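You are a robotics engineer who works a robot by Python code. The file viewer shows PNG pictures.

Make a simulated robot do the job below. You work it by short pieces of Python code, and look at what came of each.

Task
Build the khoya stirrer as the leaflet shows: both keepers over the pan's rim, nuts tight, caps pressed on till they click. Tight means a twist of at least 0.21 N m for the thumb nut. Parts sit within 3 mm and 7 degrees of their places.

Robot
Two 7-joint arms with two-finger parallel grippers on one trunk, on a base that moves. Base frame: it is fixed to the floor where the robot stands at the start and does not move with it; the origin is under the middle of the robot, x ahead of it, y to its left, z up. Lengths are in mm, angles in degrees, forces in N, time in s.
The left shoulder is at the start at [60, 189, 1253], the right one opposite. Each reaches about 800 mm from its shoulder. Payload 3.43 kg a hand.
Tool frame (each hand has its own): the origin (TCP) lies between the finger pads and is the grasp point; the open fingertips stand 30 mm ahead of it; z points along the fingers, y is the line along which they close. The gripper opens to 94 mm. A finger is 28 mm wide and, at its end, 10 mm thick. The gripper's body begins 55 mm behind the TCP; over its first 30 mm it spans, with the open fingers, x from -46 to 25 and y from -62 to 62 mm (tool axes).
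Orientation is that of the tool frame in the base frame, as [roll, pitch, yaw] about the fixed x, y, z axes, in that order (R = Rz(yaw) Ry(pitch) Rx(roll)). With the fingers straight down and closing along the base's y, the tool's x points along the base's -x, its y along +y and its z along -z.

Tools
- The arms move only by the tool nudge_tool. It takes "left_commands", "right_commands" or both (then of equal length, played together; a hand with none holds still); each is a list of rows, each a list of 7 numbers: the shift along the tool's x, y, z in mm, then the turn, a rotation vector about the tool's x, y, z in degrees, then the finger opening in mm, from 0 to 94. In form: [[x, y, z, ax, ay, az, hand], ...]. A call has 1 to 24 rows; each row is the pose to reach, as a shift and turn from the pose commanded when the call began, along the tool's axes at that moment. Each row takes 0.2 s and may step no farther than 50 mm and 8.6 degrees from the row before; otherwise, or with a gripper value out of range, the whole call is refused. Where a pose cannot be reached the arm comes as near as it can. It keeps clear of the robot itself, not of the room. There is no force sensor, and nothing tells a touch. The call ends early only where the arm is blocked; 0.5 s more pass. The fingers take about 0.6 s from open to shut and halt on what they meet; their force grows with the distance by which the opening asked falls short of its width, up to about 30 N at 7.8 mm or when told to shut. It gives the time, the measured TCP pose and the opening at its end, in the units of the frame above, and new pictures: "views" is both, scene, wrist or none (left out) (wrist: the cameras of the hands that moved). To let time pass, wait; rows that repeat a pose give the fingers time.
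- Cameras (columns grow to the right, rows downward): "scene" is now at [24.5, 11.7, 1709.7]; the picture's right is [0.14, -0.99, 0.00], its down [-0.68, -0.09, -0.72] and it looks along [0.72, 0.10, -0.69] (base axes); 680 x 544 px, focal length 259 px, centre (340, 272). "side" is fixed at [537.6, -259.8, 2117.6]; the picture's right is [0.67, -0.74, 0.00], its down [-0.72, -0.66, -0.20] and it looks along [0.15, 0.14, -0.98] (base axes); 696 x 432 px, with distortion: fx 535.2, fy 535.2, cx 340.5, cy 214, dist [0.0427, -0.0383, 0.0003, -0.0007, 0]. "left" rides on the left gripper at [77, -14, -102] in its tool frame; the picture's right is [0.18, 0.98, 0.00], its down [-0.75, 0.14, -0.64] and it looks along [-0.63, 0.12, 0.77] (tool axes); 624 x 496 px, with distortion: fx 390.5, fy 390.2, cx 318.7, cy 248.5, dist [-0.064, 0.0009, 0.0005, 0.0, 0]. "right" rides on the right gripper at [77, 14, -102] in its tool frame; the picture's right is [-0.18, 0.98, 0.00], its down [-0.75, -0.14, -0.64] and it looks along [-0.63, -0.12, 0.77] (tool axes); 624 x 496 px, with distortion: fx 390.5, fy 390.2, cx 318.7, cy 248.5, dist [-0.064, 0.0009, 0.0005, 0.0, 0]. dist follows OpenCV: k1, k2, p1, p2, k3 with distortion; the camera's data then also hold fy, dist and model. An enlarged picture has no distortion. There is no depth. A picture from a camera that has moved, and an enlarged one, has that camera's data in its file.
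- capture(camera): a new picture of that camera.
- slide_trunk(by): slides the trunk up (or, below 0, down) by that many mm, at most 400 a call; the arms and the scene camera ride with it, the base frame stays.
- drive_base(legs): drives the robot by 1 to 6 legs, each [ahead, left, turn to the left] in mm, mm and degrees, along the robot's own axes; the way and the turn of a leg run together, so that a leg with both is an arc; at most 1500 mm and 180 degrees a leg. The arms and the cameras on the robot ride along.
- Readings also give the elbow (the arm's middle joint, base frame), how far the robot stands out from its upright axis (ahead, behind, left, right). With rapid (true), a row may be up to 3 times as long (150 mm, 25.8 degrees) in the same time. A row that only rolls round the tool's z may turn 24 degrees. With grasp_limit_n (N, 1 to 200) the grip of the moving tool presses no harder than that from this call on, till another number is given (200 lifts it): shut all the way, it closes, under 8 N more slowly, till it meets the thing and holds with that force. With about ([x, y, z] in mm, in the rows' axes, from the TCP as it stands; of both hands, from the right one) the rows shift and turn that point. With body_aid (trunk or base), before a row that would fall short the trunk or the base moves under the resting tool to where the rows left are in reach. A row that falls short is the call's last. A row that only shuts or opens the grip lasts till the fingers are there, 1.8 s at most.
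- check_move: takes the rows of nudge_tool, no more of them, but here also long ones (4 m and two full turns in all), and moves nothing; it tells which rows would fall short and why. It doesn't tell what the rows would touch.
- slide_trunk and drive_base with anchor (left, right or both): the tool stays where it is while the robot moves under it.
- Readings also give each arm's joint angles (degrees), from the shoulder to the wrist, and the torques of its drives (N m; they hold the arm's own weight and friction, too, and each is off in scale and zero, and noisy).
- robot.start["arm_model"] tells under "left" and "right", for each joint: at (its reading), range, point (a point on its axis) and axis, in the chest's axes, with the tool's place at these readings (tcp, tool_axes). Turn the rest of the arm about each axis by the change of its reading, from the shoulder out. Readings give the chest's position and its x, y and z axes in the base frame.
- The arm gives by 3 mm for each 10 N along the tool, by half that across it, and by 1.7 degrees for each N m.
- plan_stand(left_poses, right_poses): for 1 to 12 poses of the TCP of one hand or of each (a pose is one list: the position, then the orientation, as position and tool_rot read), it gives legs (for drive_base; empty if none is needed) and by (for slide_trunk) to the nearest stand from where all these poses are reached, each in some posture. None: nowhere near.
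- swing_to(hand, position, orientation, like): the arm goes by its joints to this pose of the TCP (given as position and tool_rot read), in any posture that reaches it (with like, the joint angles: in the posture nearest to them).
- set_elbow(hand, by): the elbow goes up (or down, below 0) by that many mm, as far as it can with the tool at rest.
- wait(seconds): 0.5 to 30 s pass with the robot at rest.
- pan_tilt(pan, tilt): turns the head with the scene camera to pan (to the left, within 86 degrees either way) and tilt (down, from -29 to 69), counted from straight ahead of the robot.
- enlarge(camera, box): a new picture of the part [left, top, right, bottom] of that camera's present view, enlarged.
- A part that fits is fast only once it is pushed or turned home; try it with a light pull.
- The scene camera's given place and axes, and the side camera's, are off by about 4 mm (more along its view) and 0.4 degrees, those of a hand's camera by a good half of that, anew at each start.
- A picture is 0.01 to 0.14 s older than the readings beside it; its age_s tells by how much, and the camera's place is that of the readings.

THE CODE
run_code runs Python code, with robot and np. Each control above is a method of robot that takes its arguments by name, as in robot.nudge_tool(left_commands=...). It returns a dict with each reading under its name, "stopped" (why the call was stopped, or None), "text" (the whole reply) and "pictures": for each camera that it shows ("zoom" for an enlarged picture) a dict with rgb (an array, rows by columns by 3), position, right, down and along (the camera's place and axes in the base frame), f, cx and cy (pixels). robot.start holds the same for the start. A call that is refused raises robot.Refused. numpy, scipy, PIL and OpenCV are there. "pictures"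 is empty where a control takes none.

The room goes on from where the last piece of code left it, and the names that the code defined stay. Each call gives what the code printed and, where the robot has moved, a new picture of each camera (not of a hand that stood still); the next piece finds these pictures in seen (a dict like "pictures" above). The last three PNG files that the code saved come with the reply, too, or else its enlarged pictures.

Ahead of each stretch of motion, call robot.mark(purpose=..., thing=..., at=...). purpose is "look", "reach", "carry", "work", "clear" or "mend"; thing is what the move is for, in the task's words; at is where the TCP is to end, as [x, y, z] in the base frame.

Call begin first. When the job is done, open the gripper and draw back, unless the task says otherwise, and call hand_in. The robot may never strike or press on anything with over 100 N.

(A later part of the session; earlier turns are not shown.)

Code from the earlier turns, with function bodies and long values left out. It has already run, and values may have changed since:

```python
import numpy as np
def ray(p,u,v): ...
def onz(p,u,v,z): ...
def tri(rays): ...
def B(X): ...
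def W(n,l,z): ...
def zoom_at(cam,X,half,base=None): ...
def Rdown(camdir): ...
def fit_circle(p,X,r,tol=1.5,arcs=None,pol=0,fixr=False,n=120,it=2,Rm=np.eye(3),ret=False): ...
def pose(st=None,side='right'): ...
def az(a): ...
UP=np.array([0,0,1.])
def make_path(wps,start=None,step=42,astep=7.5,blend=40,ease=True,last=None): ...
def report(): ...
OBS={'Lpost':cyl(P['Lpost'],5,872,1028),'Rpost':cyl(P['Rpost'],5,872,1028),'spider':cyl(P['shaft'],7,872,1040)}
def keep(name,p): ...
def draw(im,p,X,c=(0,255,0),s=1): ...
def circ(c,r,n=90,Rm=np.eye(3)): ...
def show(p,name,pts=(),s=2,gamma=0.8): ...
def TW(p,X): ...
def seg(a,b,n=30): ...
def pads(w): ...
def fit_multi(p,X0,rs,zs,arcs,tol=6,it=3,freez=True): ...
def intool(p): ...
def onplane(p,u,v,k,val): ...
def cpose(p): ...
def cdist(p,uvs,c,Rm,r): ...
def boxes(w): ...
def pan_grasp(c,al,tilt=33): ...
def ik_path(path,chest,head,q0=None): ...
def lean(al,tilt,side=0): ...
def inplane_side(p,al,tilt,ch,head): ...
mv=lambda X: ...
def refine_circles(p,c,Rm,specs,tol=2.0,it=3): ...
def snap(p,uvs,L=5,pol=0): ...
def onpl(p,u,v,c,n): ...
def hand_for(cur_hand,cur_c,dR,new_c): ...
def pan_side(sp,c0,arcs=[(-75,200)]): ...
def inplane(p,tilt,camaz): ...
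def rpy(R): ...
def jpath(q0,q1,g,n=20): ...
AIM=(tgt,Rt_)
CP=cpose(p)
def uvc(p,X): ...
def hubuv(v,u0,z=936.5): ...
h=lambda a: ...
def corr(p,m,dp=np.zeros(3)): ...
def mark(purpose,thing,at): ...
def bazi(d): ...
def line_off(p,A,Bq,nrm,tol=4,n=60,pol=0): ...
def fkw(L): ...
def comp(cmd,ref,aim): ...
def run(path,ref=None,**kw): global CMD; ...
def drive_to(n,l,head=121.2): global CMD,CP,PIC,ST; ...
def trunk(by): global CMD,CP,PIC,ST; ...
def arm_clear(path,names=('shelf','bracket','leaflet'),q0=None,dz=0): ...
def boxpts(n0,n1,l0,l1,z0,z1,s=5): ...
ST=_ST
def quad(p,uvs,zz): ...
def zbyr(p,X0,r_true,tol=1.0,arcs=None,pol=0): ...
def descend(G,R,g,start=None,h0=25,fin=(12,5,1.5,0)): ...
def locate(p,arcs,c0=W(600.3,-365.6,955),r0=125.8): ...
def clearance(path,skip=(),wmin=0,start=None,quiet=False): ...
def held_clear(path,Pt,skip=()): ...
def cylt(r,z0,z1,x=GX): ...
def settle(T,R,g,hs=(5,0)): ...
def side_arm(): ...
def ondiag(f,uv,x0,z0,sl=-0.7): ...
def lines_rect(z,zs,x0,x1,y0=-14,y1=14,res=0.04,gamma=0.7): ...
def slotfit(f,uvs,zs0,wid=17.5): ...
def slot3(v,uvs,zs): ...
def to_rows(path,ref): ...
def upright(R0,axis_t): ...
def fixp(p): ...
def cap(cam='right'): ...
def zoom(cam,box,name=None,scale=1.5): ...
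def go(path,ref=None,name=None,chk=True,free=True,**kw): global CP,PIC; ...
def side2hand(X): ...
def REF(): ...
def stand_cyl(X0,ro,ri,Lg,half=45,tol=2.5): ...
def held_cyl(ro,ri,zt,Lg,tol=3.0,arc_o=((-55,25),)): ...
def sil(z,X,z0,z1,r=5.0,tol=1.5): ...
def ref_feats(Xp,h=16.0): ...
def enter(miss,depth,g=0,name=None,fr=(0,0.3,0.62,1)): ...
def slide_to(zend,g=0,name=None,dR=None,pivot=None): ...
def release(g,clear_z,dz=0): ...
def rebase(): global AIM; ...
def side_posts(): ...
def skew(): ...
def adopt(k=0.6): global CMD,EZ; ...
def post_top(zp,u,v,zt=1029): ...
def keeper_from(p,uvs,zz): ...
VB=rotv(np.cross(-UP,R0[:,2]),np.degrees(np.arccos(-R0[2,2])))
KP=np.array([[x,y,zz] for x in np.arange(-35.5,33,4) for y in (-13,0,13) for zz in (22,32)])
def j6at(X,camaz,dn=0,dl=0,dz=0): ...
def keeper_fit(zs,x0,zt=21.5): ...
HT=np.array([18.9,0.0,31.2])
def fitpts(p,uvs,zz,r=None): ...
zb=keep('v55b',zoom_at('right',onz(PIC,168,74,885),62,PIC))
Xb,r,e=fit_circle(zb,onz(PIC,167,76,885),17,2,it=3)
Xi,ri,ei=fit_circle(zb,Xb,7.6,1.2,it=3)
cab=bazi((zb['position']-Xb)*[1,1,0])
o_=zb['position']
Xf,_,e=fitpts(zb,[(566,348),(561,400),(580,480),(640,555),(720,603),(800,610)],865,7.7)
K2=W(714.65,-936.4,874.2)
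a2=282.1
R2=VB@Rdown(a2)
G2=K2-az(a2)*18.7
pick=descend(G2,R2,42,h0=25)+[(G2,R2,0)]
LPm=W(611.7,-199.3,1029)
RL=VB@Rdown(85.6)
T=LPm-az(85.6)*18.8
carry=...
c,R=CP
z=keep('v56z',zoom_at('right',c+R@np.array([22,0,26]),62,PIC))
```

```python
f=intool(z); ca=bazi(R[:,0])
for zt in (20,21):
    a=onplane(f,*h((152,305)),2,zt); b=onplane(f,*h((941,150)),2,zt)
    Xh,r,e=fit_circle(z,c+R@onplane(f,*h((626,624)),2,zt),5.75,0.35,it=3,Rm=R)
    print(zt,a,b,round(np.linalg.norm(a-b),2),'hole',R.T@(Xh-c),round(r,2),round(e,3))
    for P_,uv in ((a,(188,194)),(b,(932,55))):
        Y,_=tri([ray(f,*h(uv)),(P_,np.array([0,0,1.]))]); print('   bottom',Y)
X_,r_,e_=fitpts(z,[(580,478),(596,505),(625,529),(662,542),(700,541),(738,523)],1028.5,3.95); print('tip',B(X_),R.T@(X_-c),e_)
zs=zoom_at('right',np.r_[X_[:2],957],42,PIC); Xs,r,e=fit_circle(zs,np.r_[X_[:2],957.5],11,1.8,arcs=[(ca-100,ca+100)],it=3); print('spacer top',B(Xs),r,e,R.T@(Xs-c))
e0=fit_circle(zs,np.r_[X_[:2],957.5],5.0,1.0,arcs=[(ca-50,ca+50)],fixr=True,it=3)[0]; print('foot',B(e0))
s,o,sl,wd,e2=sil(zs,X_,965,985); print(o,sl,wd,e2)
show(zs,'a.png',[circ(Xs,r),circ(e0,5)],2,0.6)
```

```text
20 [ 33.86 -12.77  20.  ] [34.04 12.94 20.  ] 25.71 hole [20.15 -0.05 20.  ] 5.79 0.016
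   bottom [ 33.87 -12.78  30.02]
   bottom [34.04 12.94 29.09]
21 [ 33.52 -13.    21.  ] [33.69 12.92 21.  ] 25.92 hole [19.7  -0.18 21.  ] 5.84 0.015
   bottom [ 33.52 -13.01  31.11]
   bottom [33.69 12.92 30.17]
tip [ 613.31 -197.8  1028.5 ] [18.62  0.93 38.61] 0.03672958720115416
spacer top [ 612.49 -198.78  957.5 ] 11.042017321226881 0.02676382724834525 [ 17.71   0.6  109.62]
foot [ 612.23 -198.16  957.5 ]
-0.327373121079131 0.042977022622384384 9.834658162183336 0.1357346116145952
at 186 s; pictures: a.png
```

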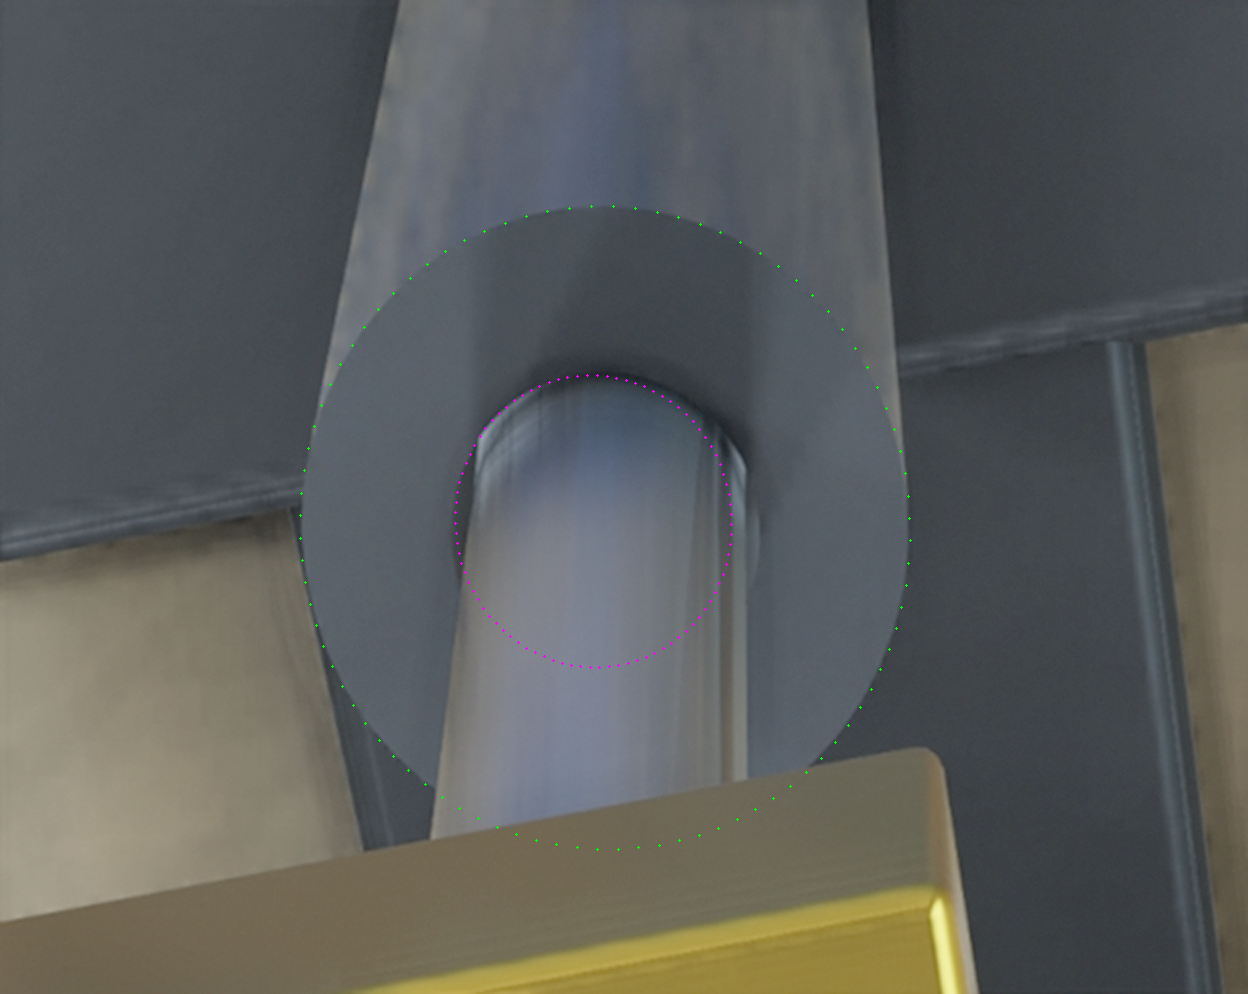

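```python
HT2=np.array([19.5,-0.2,31.2]); miss=R@np.array([-0.9,1.0,0])
lag,dt=enter(miss,19.5,name='v57',fr=(0.08,0.28,0.5,0.75,1))
c,R=CP; z=keep('v57z',zoom_at('right',c+R@np.array([19.5,0,22]),50,PIC)); show(z,'a.png',[],2)
```

```text
t 187.5 at [ 612.7  -217.2  1047.33] off aim [ 0.57  0.01 -0.33] e [-2.4  -2.28  0.2 ] tcp-cmd [-4.02 -1.89 -0.28] rot [ 0.22 -0.09 -0.05] w 25.7 
 q [29.8, 62.7, 5.7, 73.6, 0.4, 38.2, 154.0] tq [0.05, -15.55, -10.33, -5.9, -0.07, 0.01, -0.05]
lag -0.3 dtq [0.47 0.02 0.09]
at 187 s; pictures: scene, right, side, a.png
```

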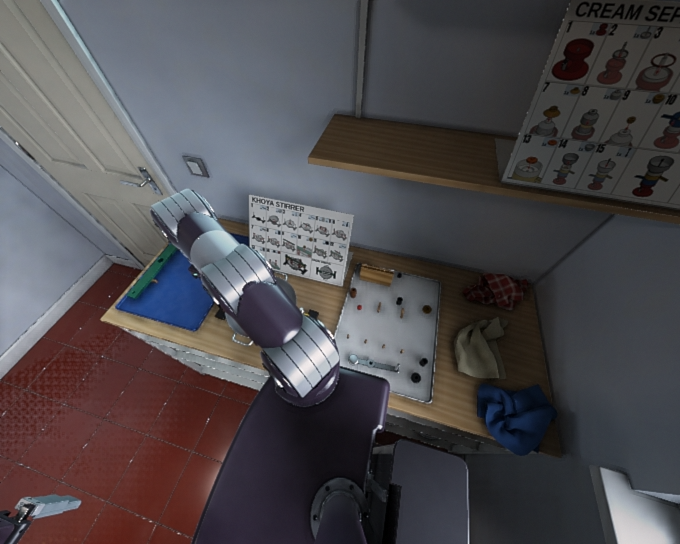

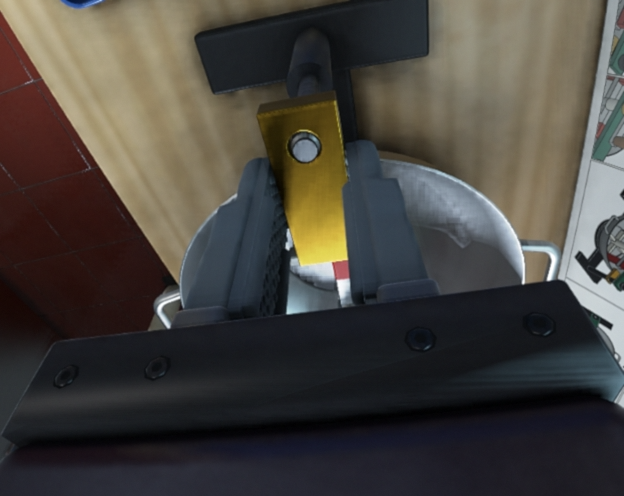

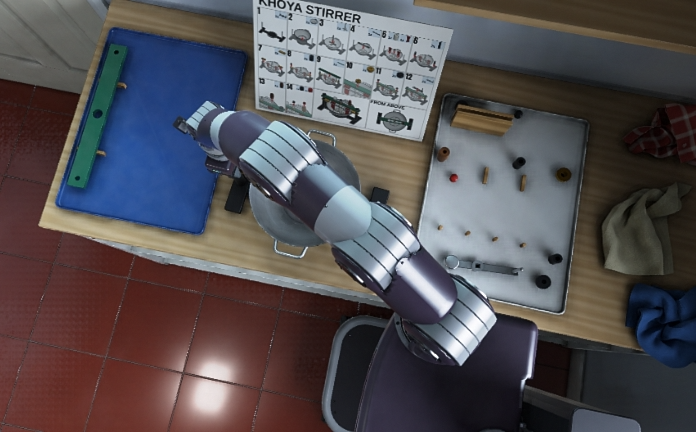

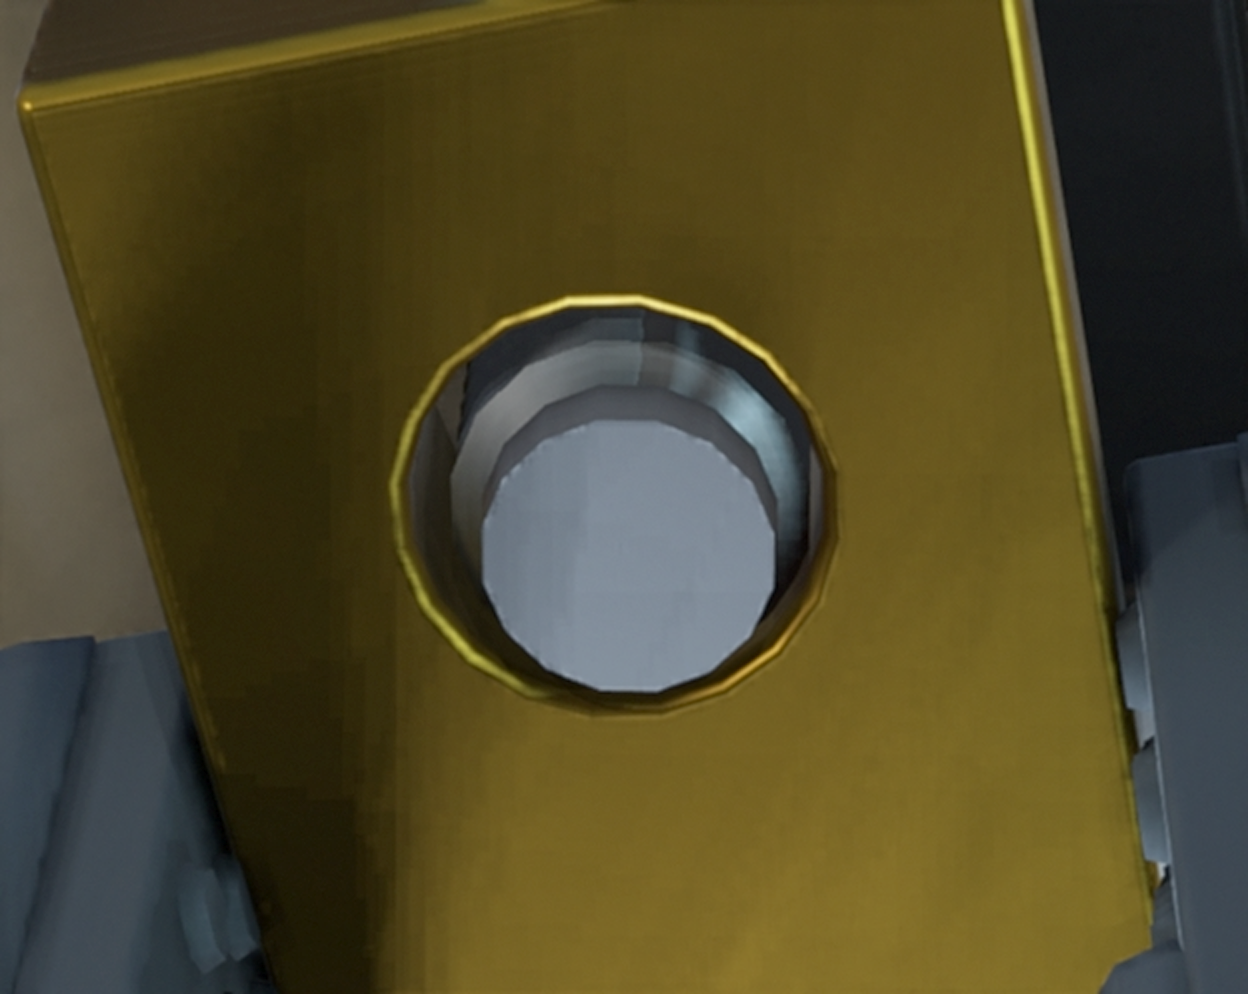

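```python
Xt,r,e=fit_circle(z,onz(z,*h((629,556)),1028.5),3.95,0.3,it=3); print('tip',R.T@(Xt-c),r,e)
lag=slide_to(988.0,name='v58')
c,R=CP; zt_=zoom_at('right',c+R@np.array([19.5,0,-40]),40,PIC); show(zt_,'a.png',[],2)
zz=zoom_at('side',W(610,-230,960),50); show(zz,'b.png',[],2)
```

```text
tip [19.26  0.13 18.79] 3.9606313877334482 0.011704125447842495
t 189.3 at [ 611.62 -217.73  988.17] off aim [-0.5  -0.52 -0.16] e [-3.47 -2.82  0.53] tcp-cmd [-5.98 -2.81  1.35] rot [ 0.12  0.11 -0.02] w 25.7 
 q [29.9, 71.1, 6.6, 67.5, 0.4, 34.8, 153.9] tq [-0.31, -13.83, -9.23, -5.07, -0.04, -0.1, -0.05]
lag 0.2
at 189 s; pictures: scene, right, side, a.png, b.png
```

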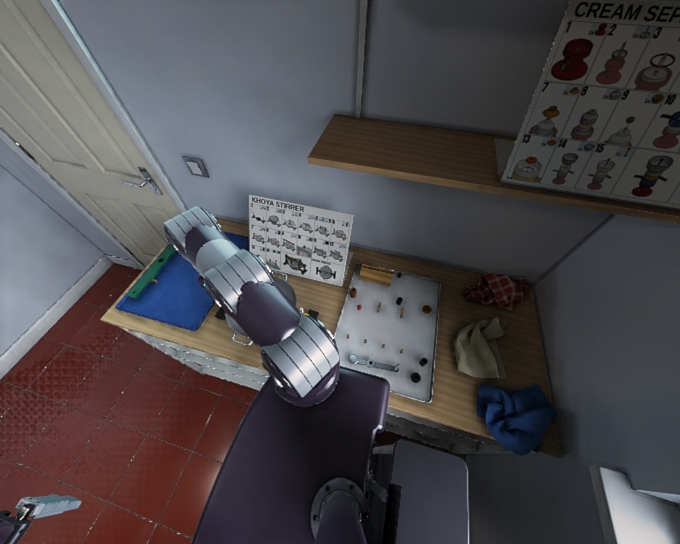

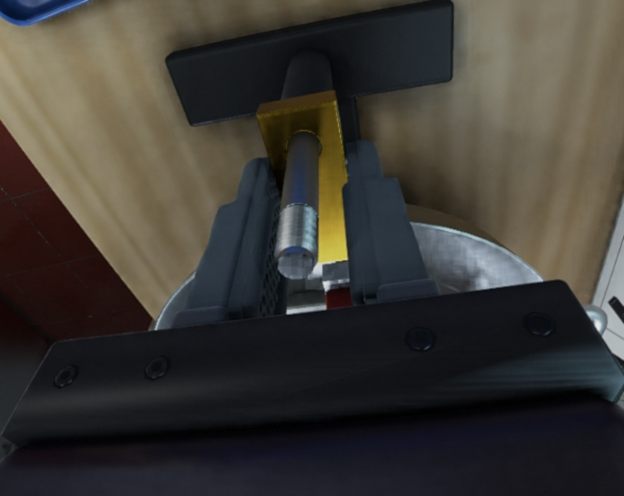

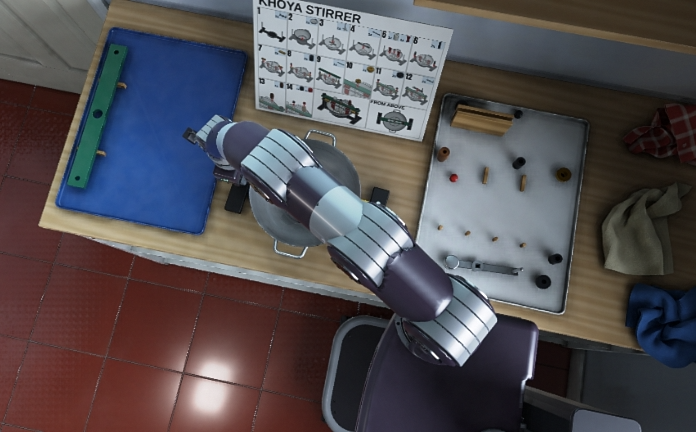

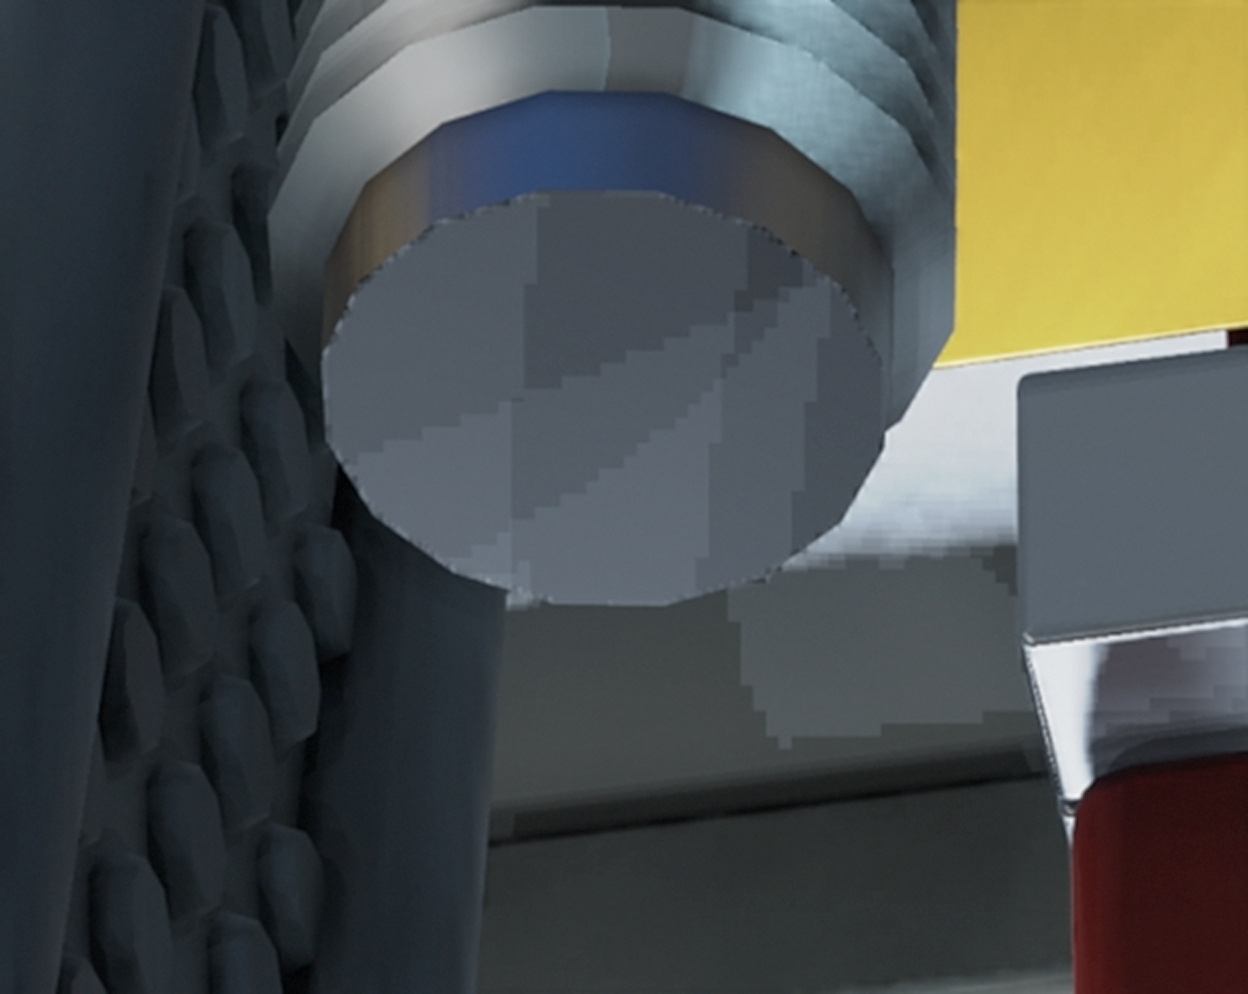

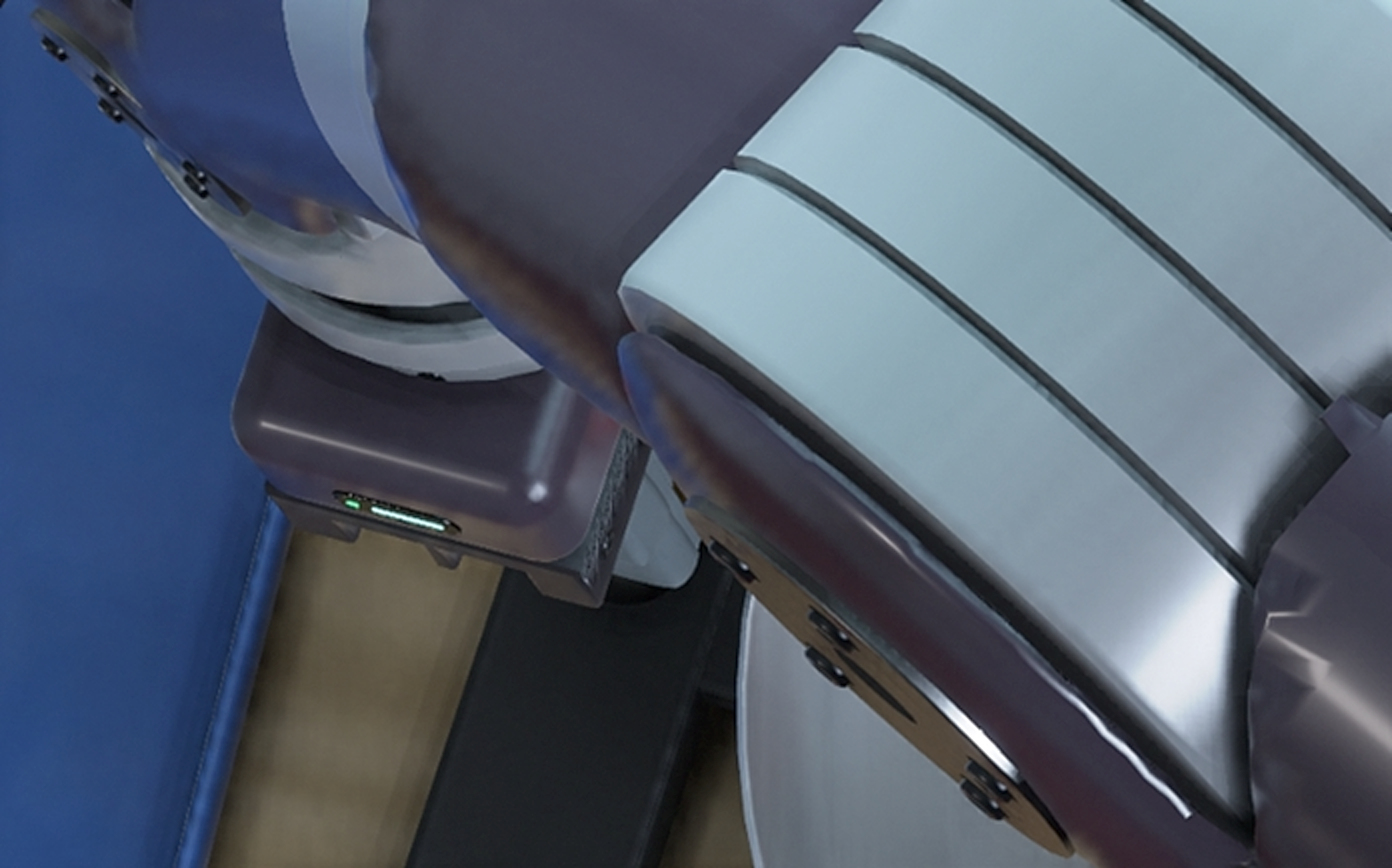

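```python
OBS['keepL']=np.array([c+R@np.array([x,y,zz]) for x in np.arange(-35,33.6,4) for y in (-13,0,13) for zz in (21,31)])
S1=W(783.5,-846,895); RS=VB@Rdown(155); GS=S1+UP*9; HS=GS+UP*45
p0,R0=AIM; rel=release(42,1075); up=p0+UP*(1076-CP[0][2])
pa=rel+make_path([(up,R0,42),(W(680,-330,1085),VB@Rdown(100),42),(W(725,-600,1040),VB@Rdown(135),42),(HS+UP*45,RS,40),(HS,RS,40)],start=rel[-1],blend=30)
m=clearance(pa[1:],start=(*CP,42)); arm_clear(pa); print(len(pa))
if m>5:
    mark('reach','short spacer',GS); go(pa,ref=AIM,name='v59')
    Xo,Xi,z=stand_cyl(S1,11,5.58,30); show(z,'a.png',[circ(Xo,11),circ(Xi,5.58)],2,0.6)
    zz=zoom_at('side',W(600,-365,960),105); show(zz,'b.png',[],2)
```

```text
hand {'Lpost': (14.3, 'f2', 3), 'pan': (13.9, 'f2', 0), 'short1': (20.7, 'f1', 21), 'longL': (11.2, 'f2', 0), 'keepL': (7.6, 'f2', 0)}
arm {'shelf': (38, 17), 'bracket': (88, 14), 'leaflet': (153, 16)} ik err 0.0 q end [115.  72.  10.  71.  -0.  26.  -0.] j6 14.0 39.0 j7 -0.0 154.0
23
t 195.3 at [ 782.44 -848.48  948.8 ] off aim [-1.06 -2.48 -0.2 ] e [-4.03 -4.77  0.46] tcp-cmd [-4.94 -4.53 -1.22] rot [0.13 0.08 0.24] w 40.7 
 q [115.5, 73.0, 8.4, 72.9, -0.5, 25.7, -0.1] tq [-0.21, -14.62, -9.04, -4.39, -0.06, 0.01, -0.04]
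top(bore) [ 782.18 -843.47  896.34] 0.009 top(outer) [ 782.35 -843.6   895.82] 0.005 foot [ 782.35 -843.61  865.51] len 30.3 0.005
at 195 s; pictures: scene, right, side, a.png, b.png
```

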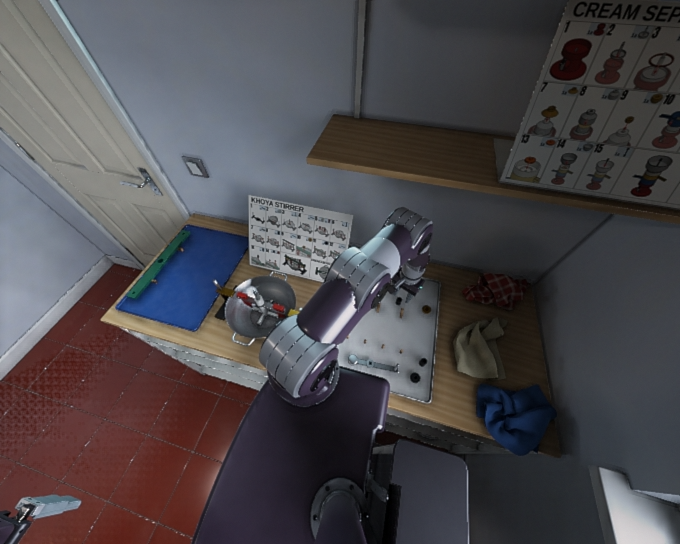

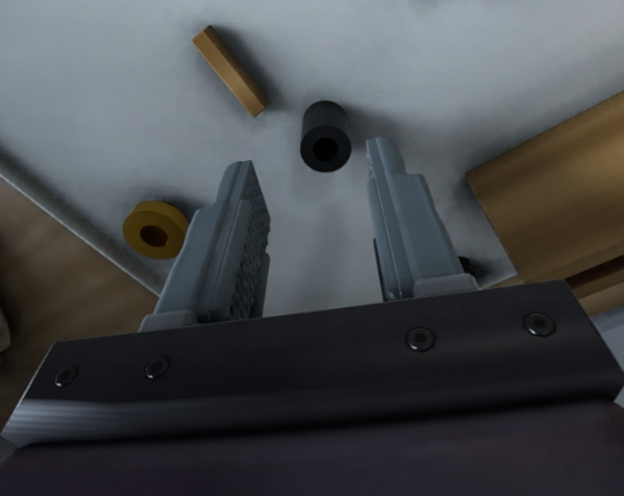

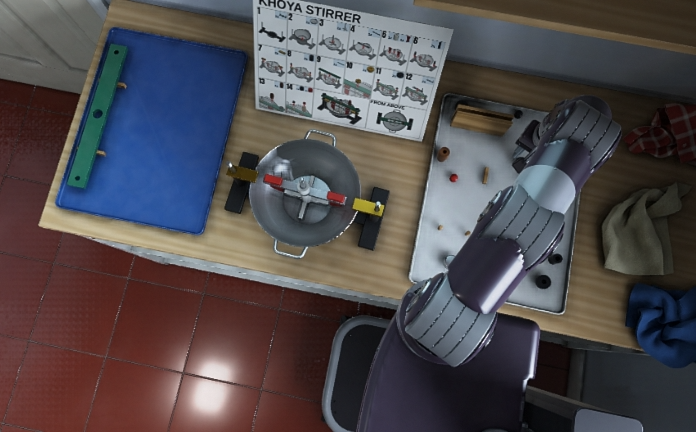

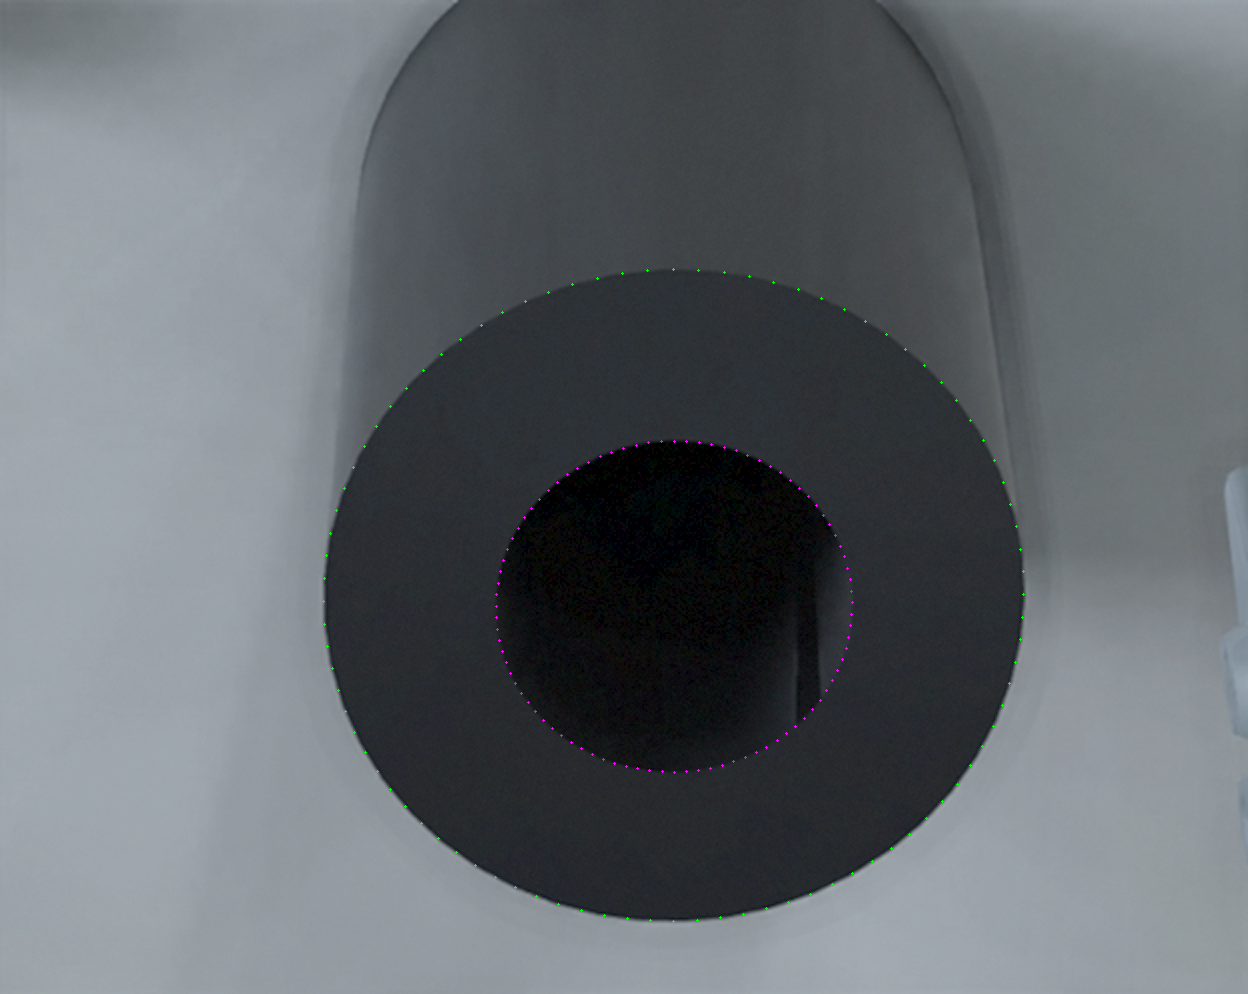

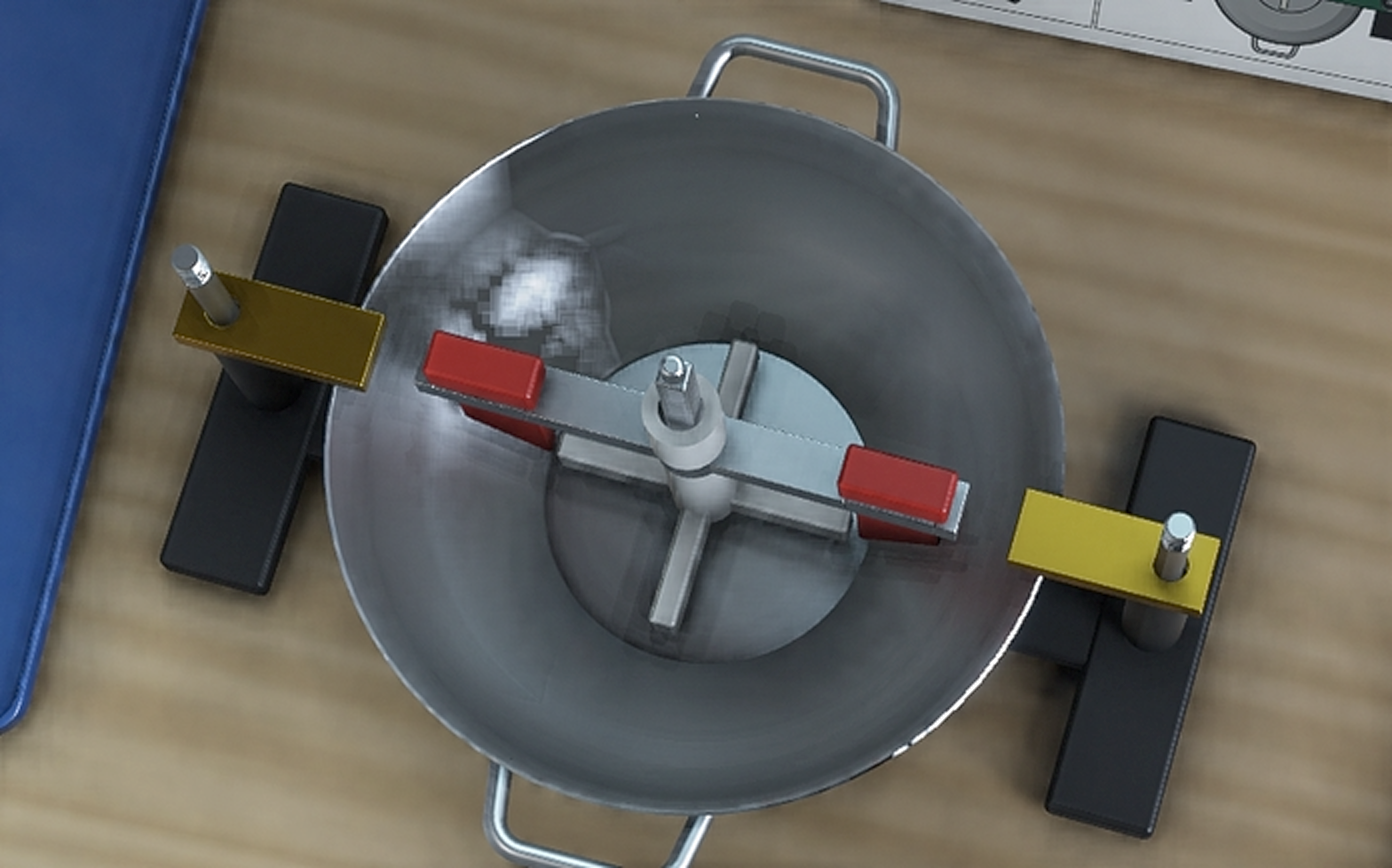

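```python
GS=Xo+UP*8; del OBS['short1']
pick=descend(GS,RS,40,h0=25)+[(GS,RS,0)]
LPm=W(612.3,-198.8,1028.5); T=LPm+UP*(38+26)
carry=make_path([(GS+UP*55,RS,0),(W(715,-640,1040),RS,0),(W(675,-360,1104),RS,0),(T+UP*6,RS,0),(T,RS,0)],start=(GS,RS,0),blend=25)
m1=clearance(pick); m2=clearance(carry,wmin=22,start=(GS,RS,22)); m3=held_clear(carry,cylt(11,8,38,0)); arm_clear(pick+carry)
assert min(m1,m2,m3)>8
run(pick,ref=REF(),views='none',quiet=True); print(ST['right_grip_width'],ST['stopped'],B(pose()[0]))
assert 18<ST['right_grip_width']<23.5
mark('carry','short spacer',np.r_[T[:2],1005.5])
go(carry,ref=AIM,name='v60')
a,b,zb=held_cyl(11,5.58,8,30)
c,R=CP; z=keep('v60z',zoom_at('right',c+R@np.array([0,0,45]),62,PIC)); show(z,'a.png',[circ(c+R@b,11),circ(c+R@a,5.58),circ(LPm,4)],2,0.6)
```

```text
hand {'rack': (9.8, 'body', 5), 'blk2': (0.0, 'f2', 3)}
hand {'rack': (14.2, 'body', 0), 'blk2': (2.6, 'f2', 0)}
held {'Lpost': (25.9, 19), 'blk2': (19.9, 0)}
arm {'shelf': (41, 10), 'bracket': (97, 13), 'leaflet': (165, 11)} ik err 0.0 q end [29. 61.  1. 72. -0. 45. 86.] j6 11.0 45.0 j7 -0.0 86.0
Traceback (most recent call last):
  File "code129", line 6, in <module>
    assert min(m1,m2,m3)>8
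           ^^^^^^^^^^^^^^^
AssertionError
at 195 s; pictures: none, as the robot has not moved
```

```python
print(np.array([B(x) for x in OBS['blk2']]).min(0),np.array([B(x) for x in OBS['blk2']]).max(0))
print(np.array([B(x) for x in OBS['rack']]).min(0),np.array([B(x) for x in OBS['rack']]).max(0))
zk=zoom('right',[170,15,330,142],None); show(zk,'a.png',[],2,0.7)
zk2=zoom('right',[420,70,624,300],None); show(zk2,'b.png',[],2,0.7)
```

```text
[ 716.95 -867.95  866.  ] [ 758.95 -857.95  877.  ]
[ 852. -800.  866.] [ 880. -668.  952.]
at 195 s; pictures: a.png, b.png
```

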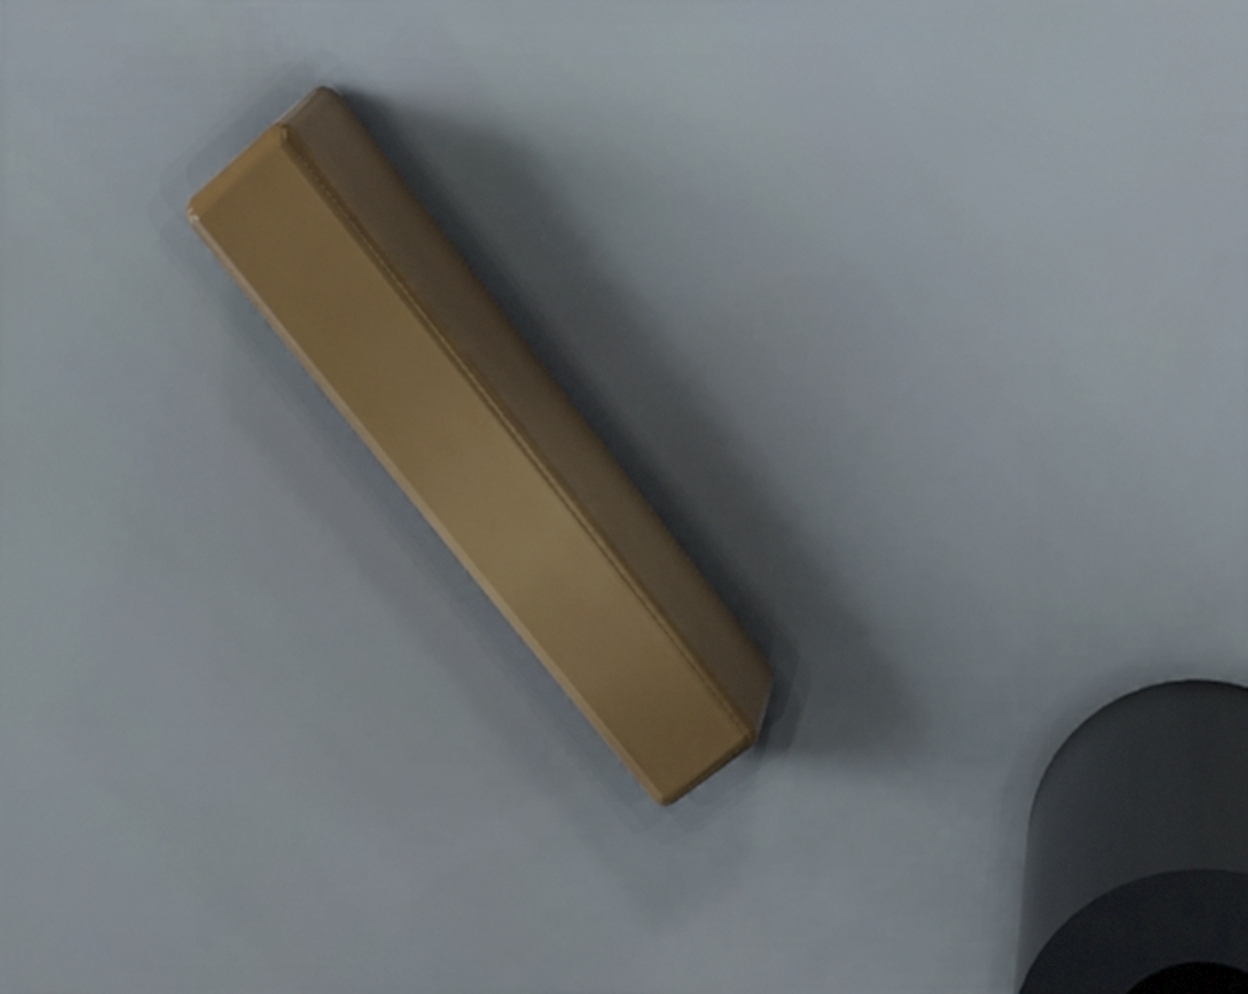

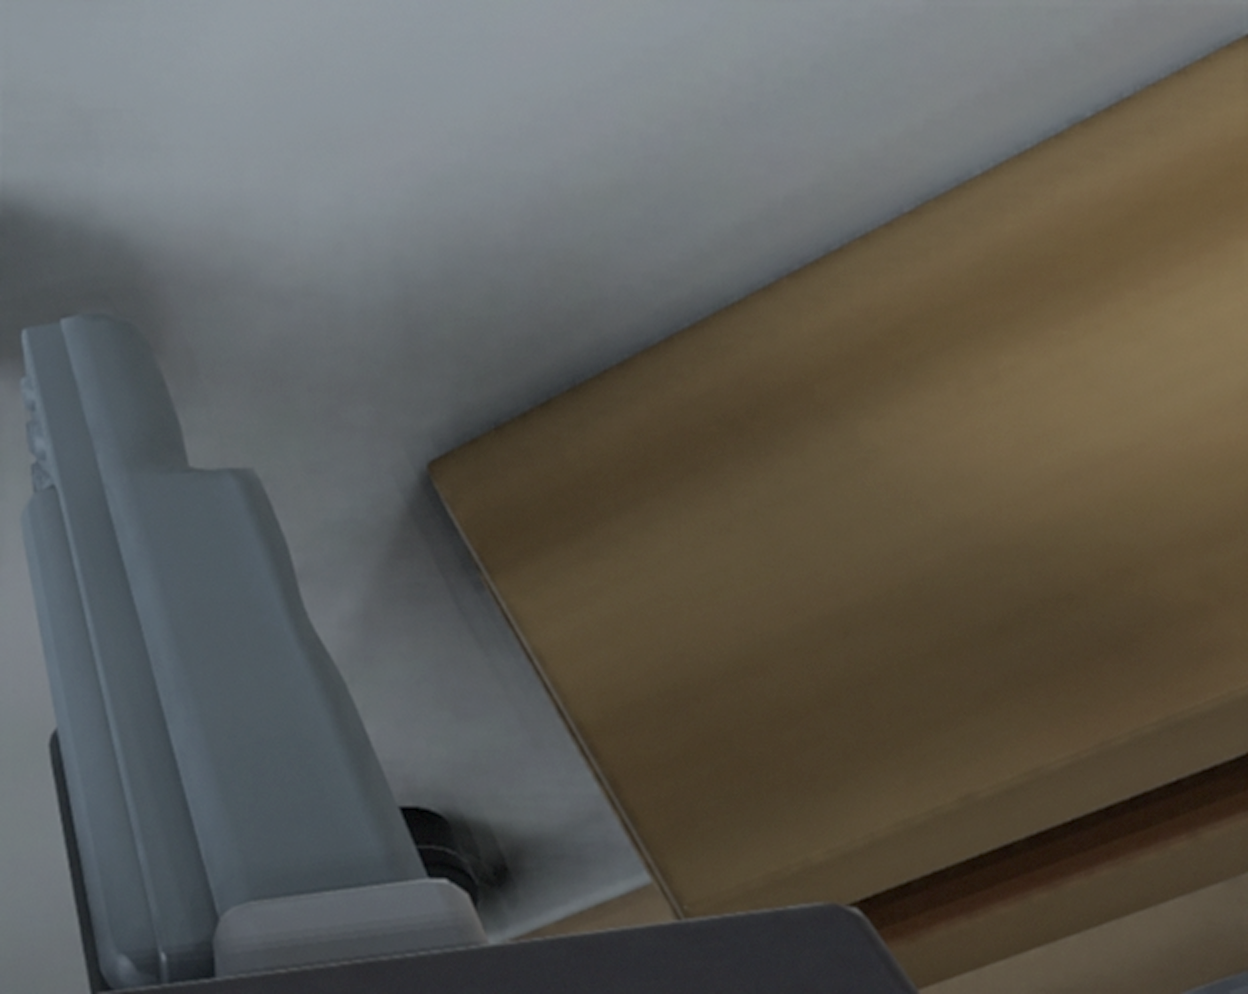

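```python
Pb=onz(zk,*h((773,676)),865.5); Y,_=tri([ray(zk,*h((755,742))),(Pb,UP)]); print(B(Pb),B(Y))
for uv in [(755,742),(666,806),(187,212),(283,125)]: X=onz(zk,*h(uv),Y[2]); print(B(X),RS.T@(X-GS))
```

```text
[ 757.57 -858.91  865.5 ] [ 757.61 -858.89  876.91]
[ 757.65 -858.86  876.91] [ 15.96 -24.27  26.89]
[ 757.43 -865.88  876.91] [ 13.19 -30.73  26.89]
[ 717.87 -864.92  876.91] [ 49.46 -46.57  26.87]
[ 718.03 -857.62  876.91] [ 52.39 -39.9   26.87]
at 195 s; pictures: none, as the robot has not moved
```

```python
OBS['blk2']=boxpts(717.5,757.7,-865.9,-857.6,866,877,3)
RS=VB@Rdown(166); GS=Xo+UP*13
pick=descend(GS,RS,36,h0=22,fin=(10,4,1,0))+[(GS,RS,0)]
T=LPm+UP*(43+26)
carry=make_path([(GS+UP*55,RS,0),(W(715,-640,1040),RS,0),(W(675,-360,1108),RS,0),(T+UP*6,RS,0),(T,RS,0)],start=(GS,RS,0),blend=25)
m1=clearance(pick); m2=clearance(carry,wmin=22,start=(GS,RS,22)); m3=held_clear(carry,cylt(11,13,43,0)); arm_clear(pick+carry)
assert min(m1,m2,m3)>5
run(pick,ref=REF(),views='none',quiet=True); print(ST['right_grip_width'],ST['stopped'],B(pose()[0]))
assert 18<ST['right_grip_width']<23.5
mark('carry','short spacer',np.r_[T[:2],1010.5])
go(carry,ref=AIM,name='v60')
a,b,zb=held_cyl(11,5.58,13,30)
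c,R=CP; z=keep('v60z',zoom_at('right',c+R@np.array([0,0,45]),62,PIC)); show(z,'a.png',[circ(c+R@b,11),circ(c+R@a,5.58),circ(LPm,4)],2,0.6)
```

```text
hand {'rack': (15.5, 'body', 5), 'blk2': (4.9, 'f2', 5)}
hand {'rack': (20.0, 'body', 0), 'blk2': (9.1, 'f2', 0)}
held {'Lpost': (25.9, 19), 'blk2': (20.4, 0)}
arm {'shelf': (41, 11), 'bracket': (97, 14), 'leaflet': (165, 12)} ik err 0.0 q end [29. 61.  1. 73. -0. 46. 75.] j6 11.0 46.0 j7 -11.0 75.0
Traceback (most recent call last):
  File "code132", line 7, in <module>
    assert min(m1,m2,m3)>5
           ^^^^^^^^^^^^^^^
AssertionError
at 195 s; pictures: none, as the robot has not moved
```

```python
run(pick,ref=REF(),views='none',quiet=True); print(ST['right_grip_width'],ST['stopped'],B(pose()[0]))
assert 18<ST['right_grip_width']<23.5
mark('carry','short spacer',np.r_[T[:2],1010.5])
go(carry,ref=AIM,name='v60')
a,b,zb=held_cyl(11,5.58,13,30)
c,R=CP; z=keep('v60z',zoom_at('right',c+R@np.array([0,0,45]),62,PIC)); show(z,'a.png',[circ(c+R@b,11),circ(c+R@a,5.58),circ(LPm,4)],2,0.6)
```

```text
20.7 None [ 780.4  -842.18  908.3 ]
t 202.3 at [ 613.64 -199.9  1096.75] off aim [ 1.34 -1.1  -0.75] e [-2.69 -5.87 -1.04] tcp-cmd [-6.08 -5.22 -1.12] rot [-0.09  0.18 -0.11] w 20.7 
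 q [28.9, 58.7, 5.1, 70.9, 0.2, 45.2, 74.7] tq [0.09, -14.88, -10.21, -6.36, -0.04, 0.02, -0.06]
top [ 0.   -0.25 13.86] 0.011 bottom [ 0.09 -0.07 43.86] 0.011 lean [0.17 0.34]
at 202 s; pictures: scene, right, side, a.png
```

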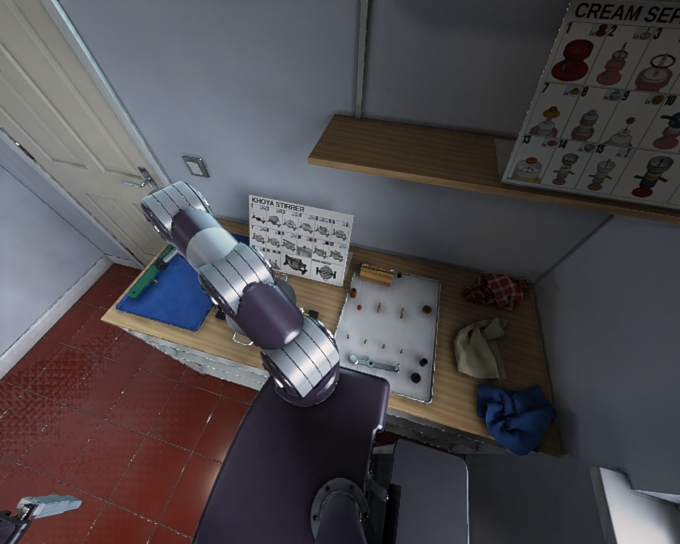

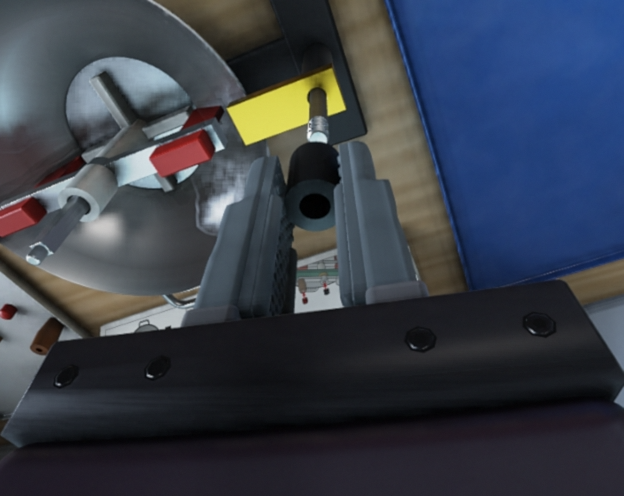

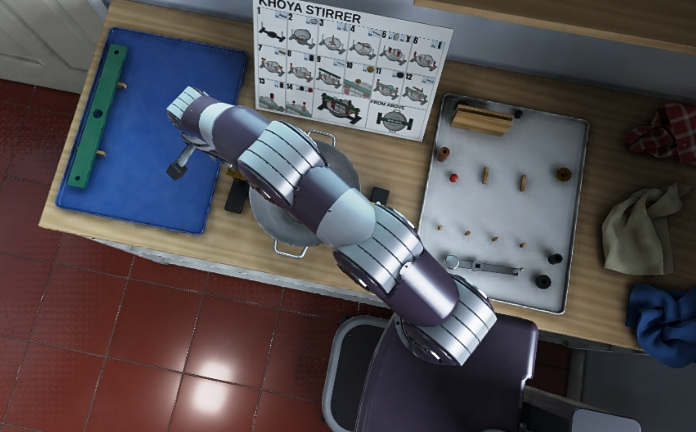

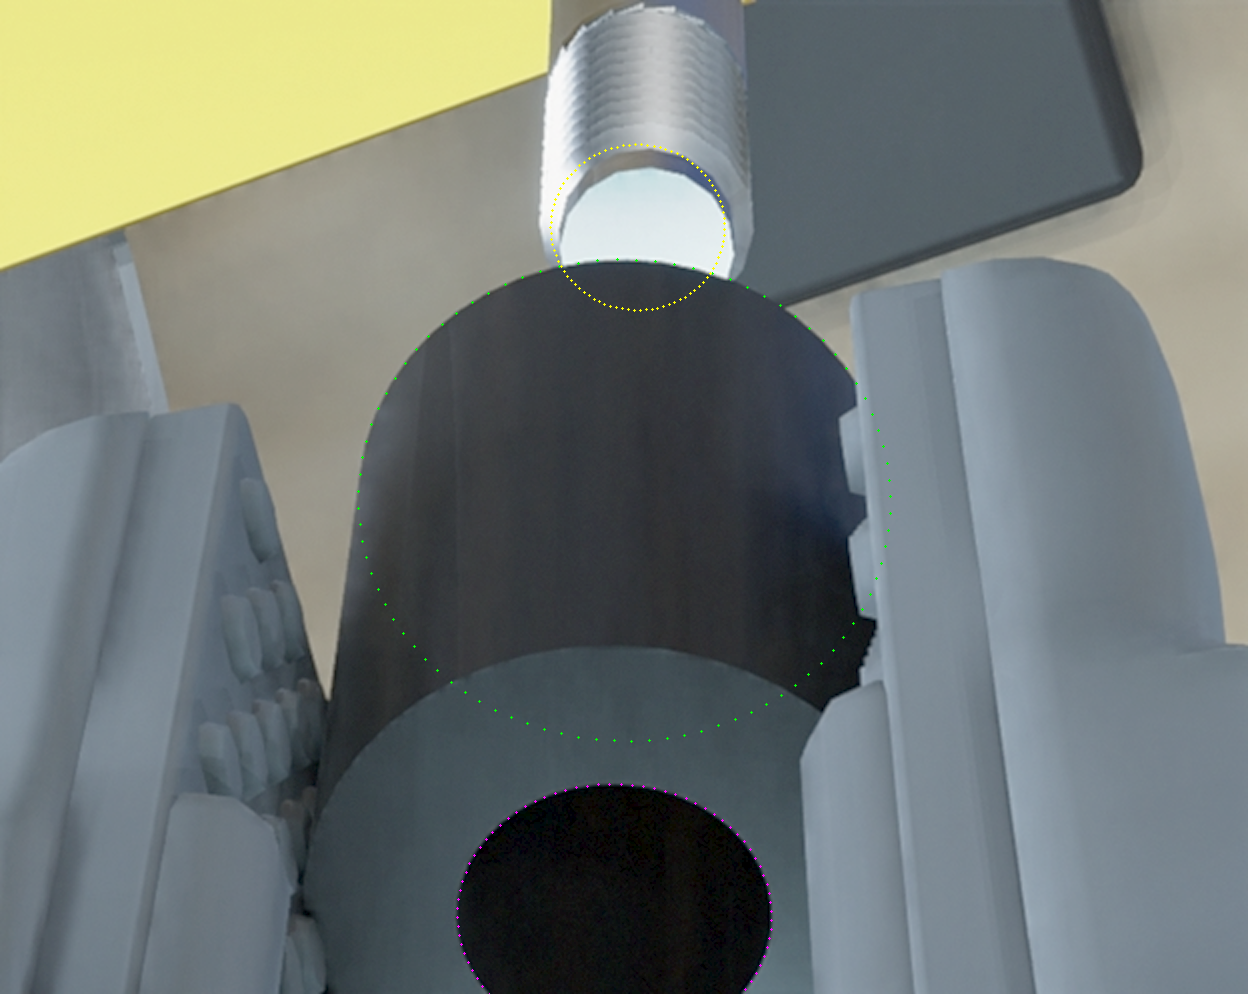

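```python
def tip_fit(z,uv,zt=1028.5,arc=85,tol=0.45):
    ca=bazi(CP[1][:,0]); Xp,r,e=fit_circle(z,onz(z,*h(uv),zt),3.95,tol,arcs=[(ca-arc,ca+arc)],fixr=True,it=3); return Xp,e
Xp,e=tip_fit(z,(647,251)); Xb=c+R@b
Xc,e1,e2,zp=ref_feats(Xp); DPC=Xp-Xc; print('tip',B(Xp),e,'collar',B(Xc),e1,e2,'miss',B(Xp-Xb))
show(zp,'a.png',[circ(Xp,3.95),circ(Xc,5)],2)
```

```text
tip [ 613.43 -198.86 1028.5 ] 0.01291697955138349 collar [ 613.29 -198.68 1012.5 ] 0.051052537656743 0.1258789334690569 miss [ -0.01   0.99 -24.4 ]
at 202 s; pictures: a.png
```

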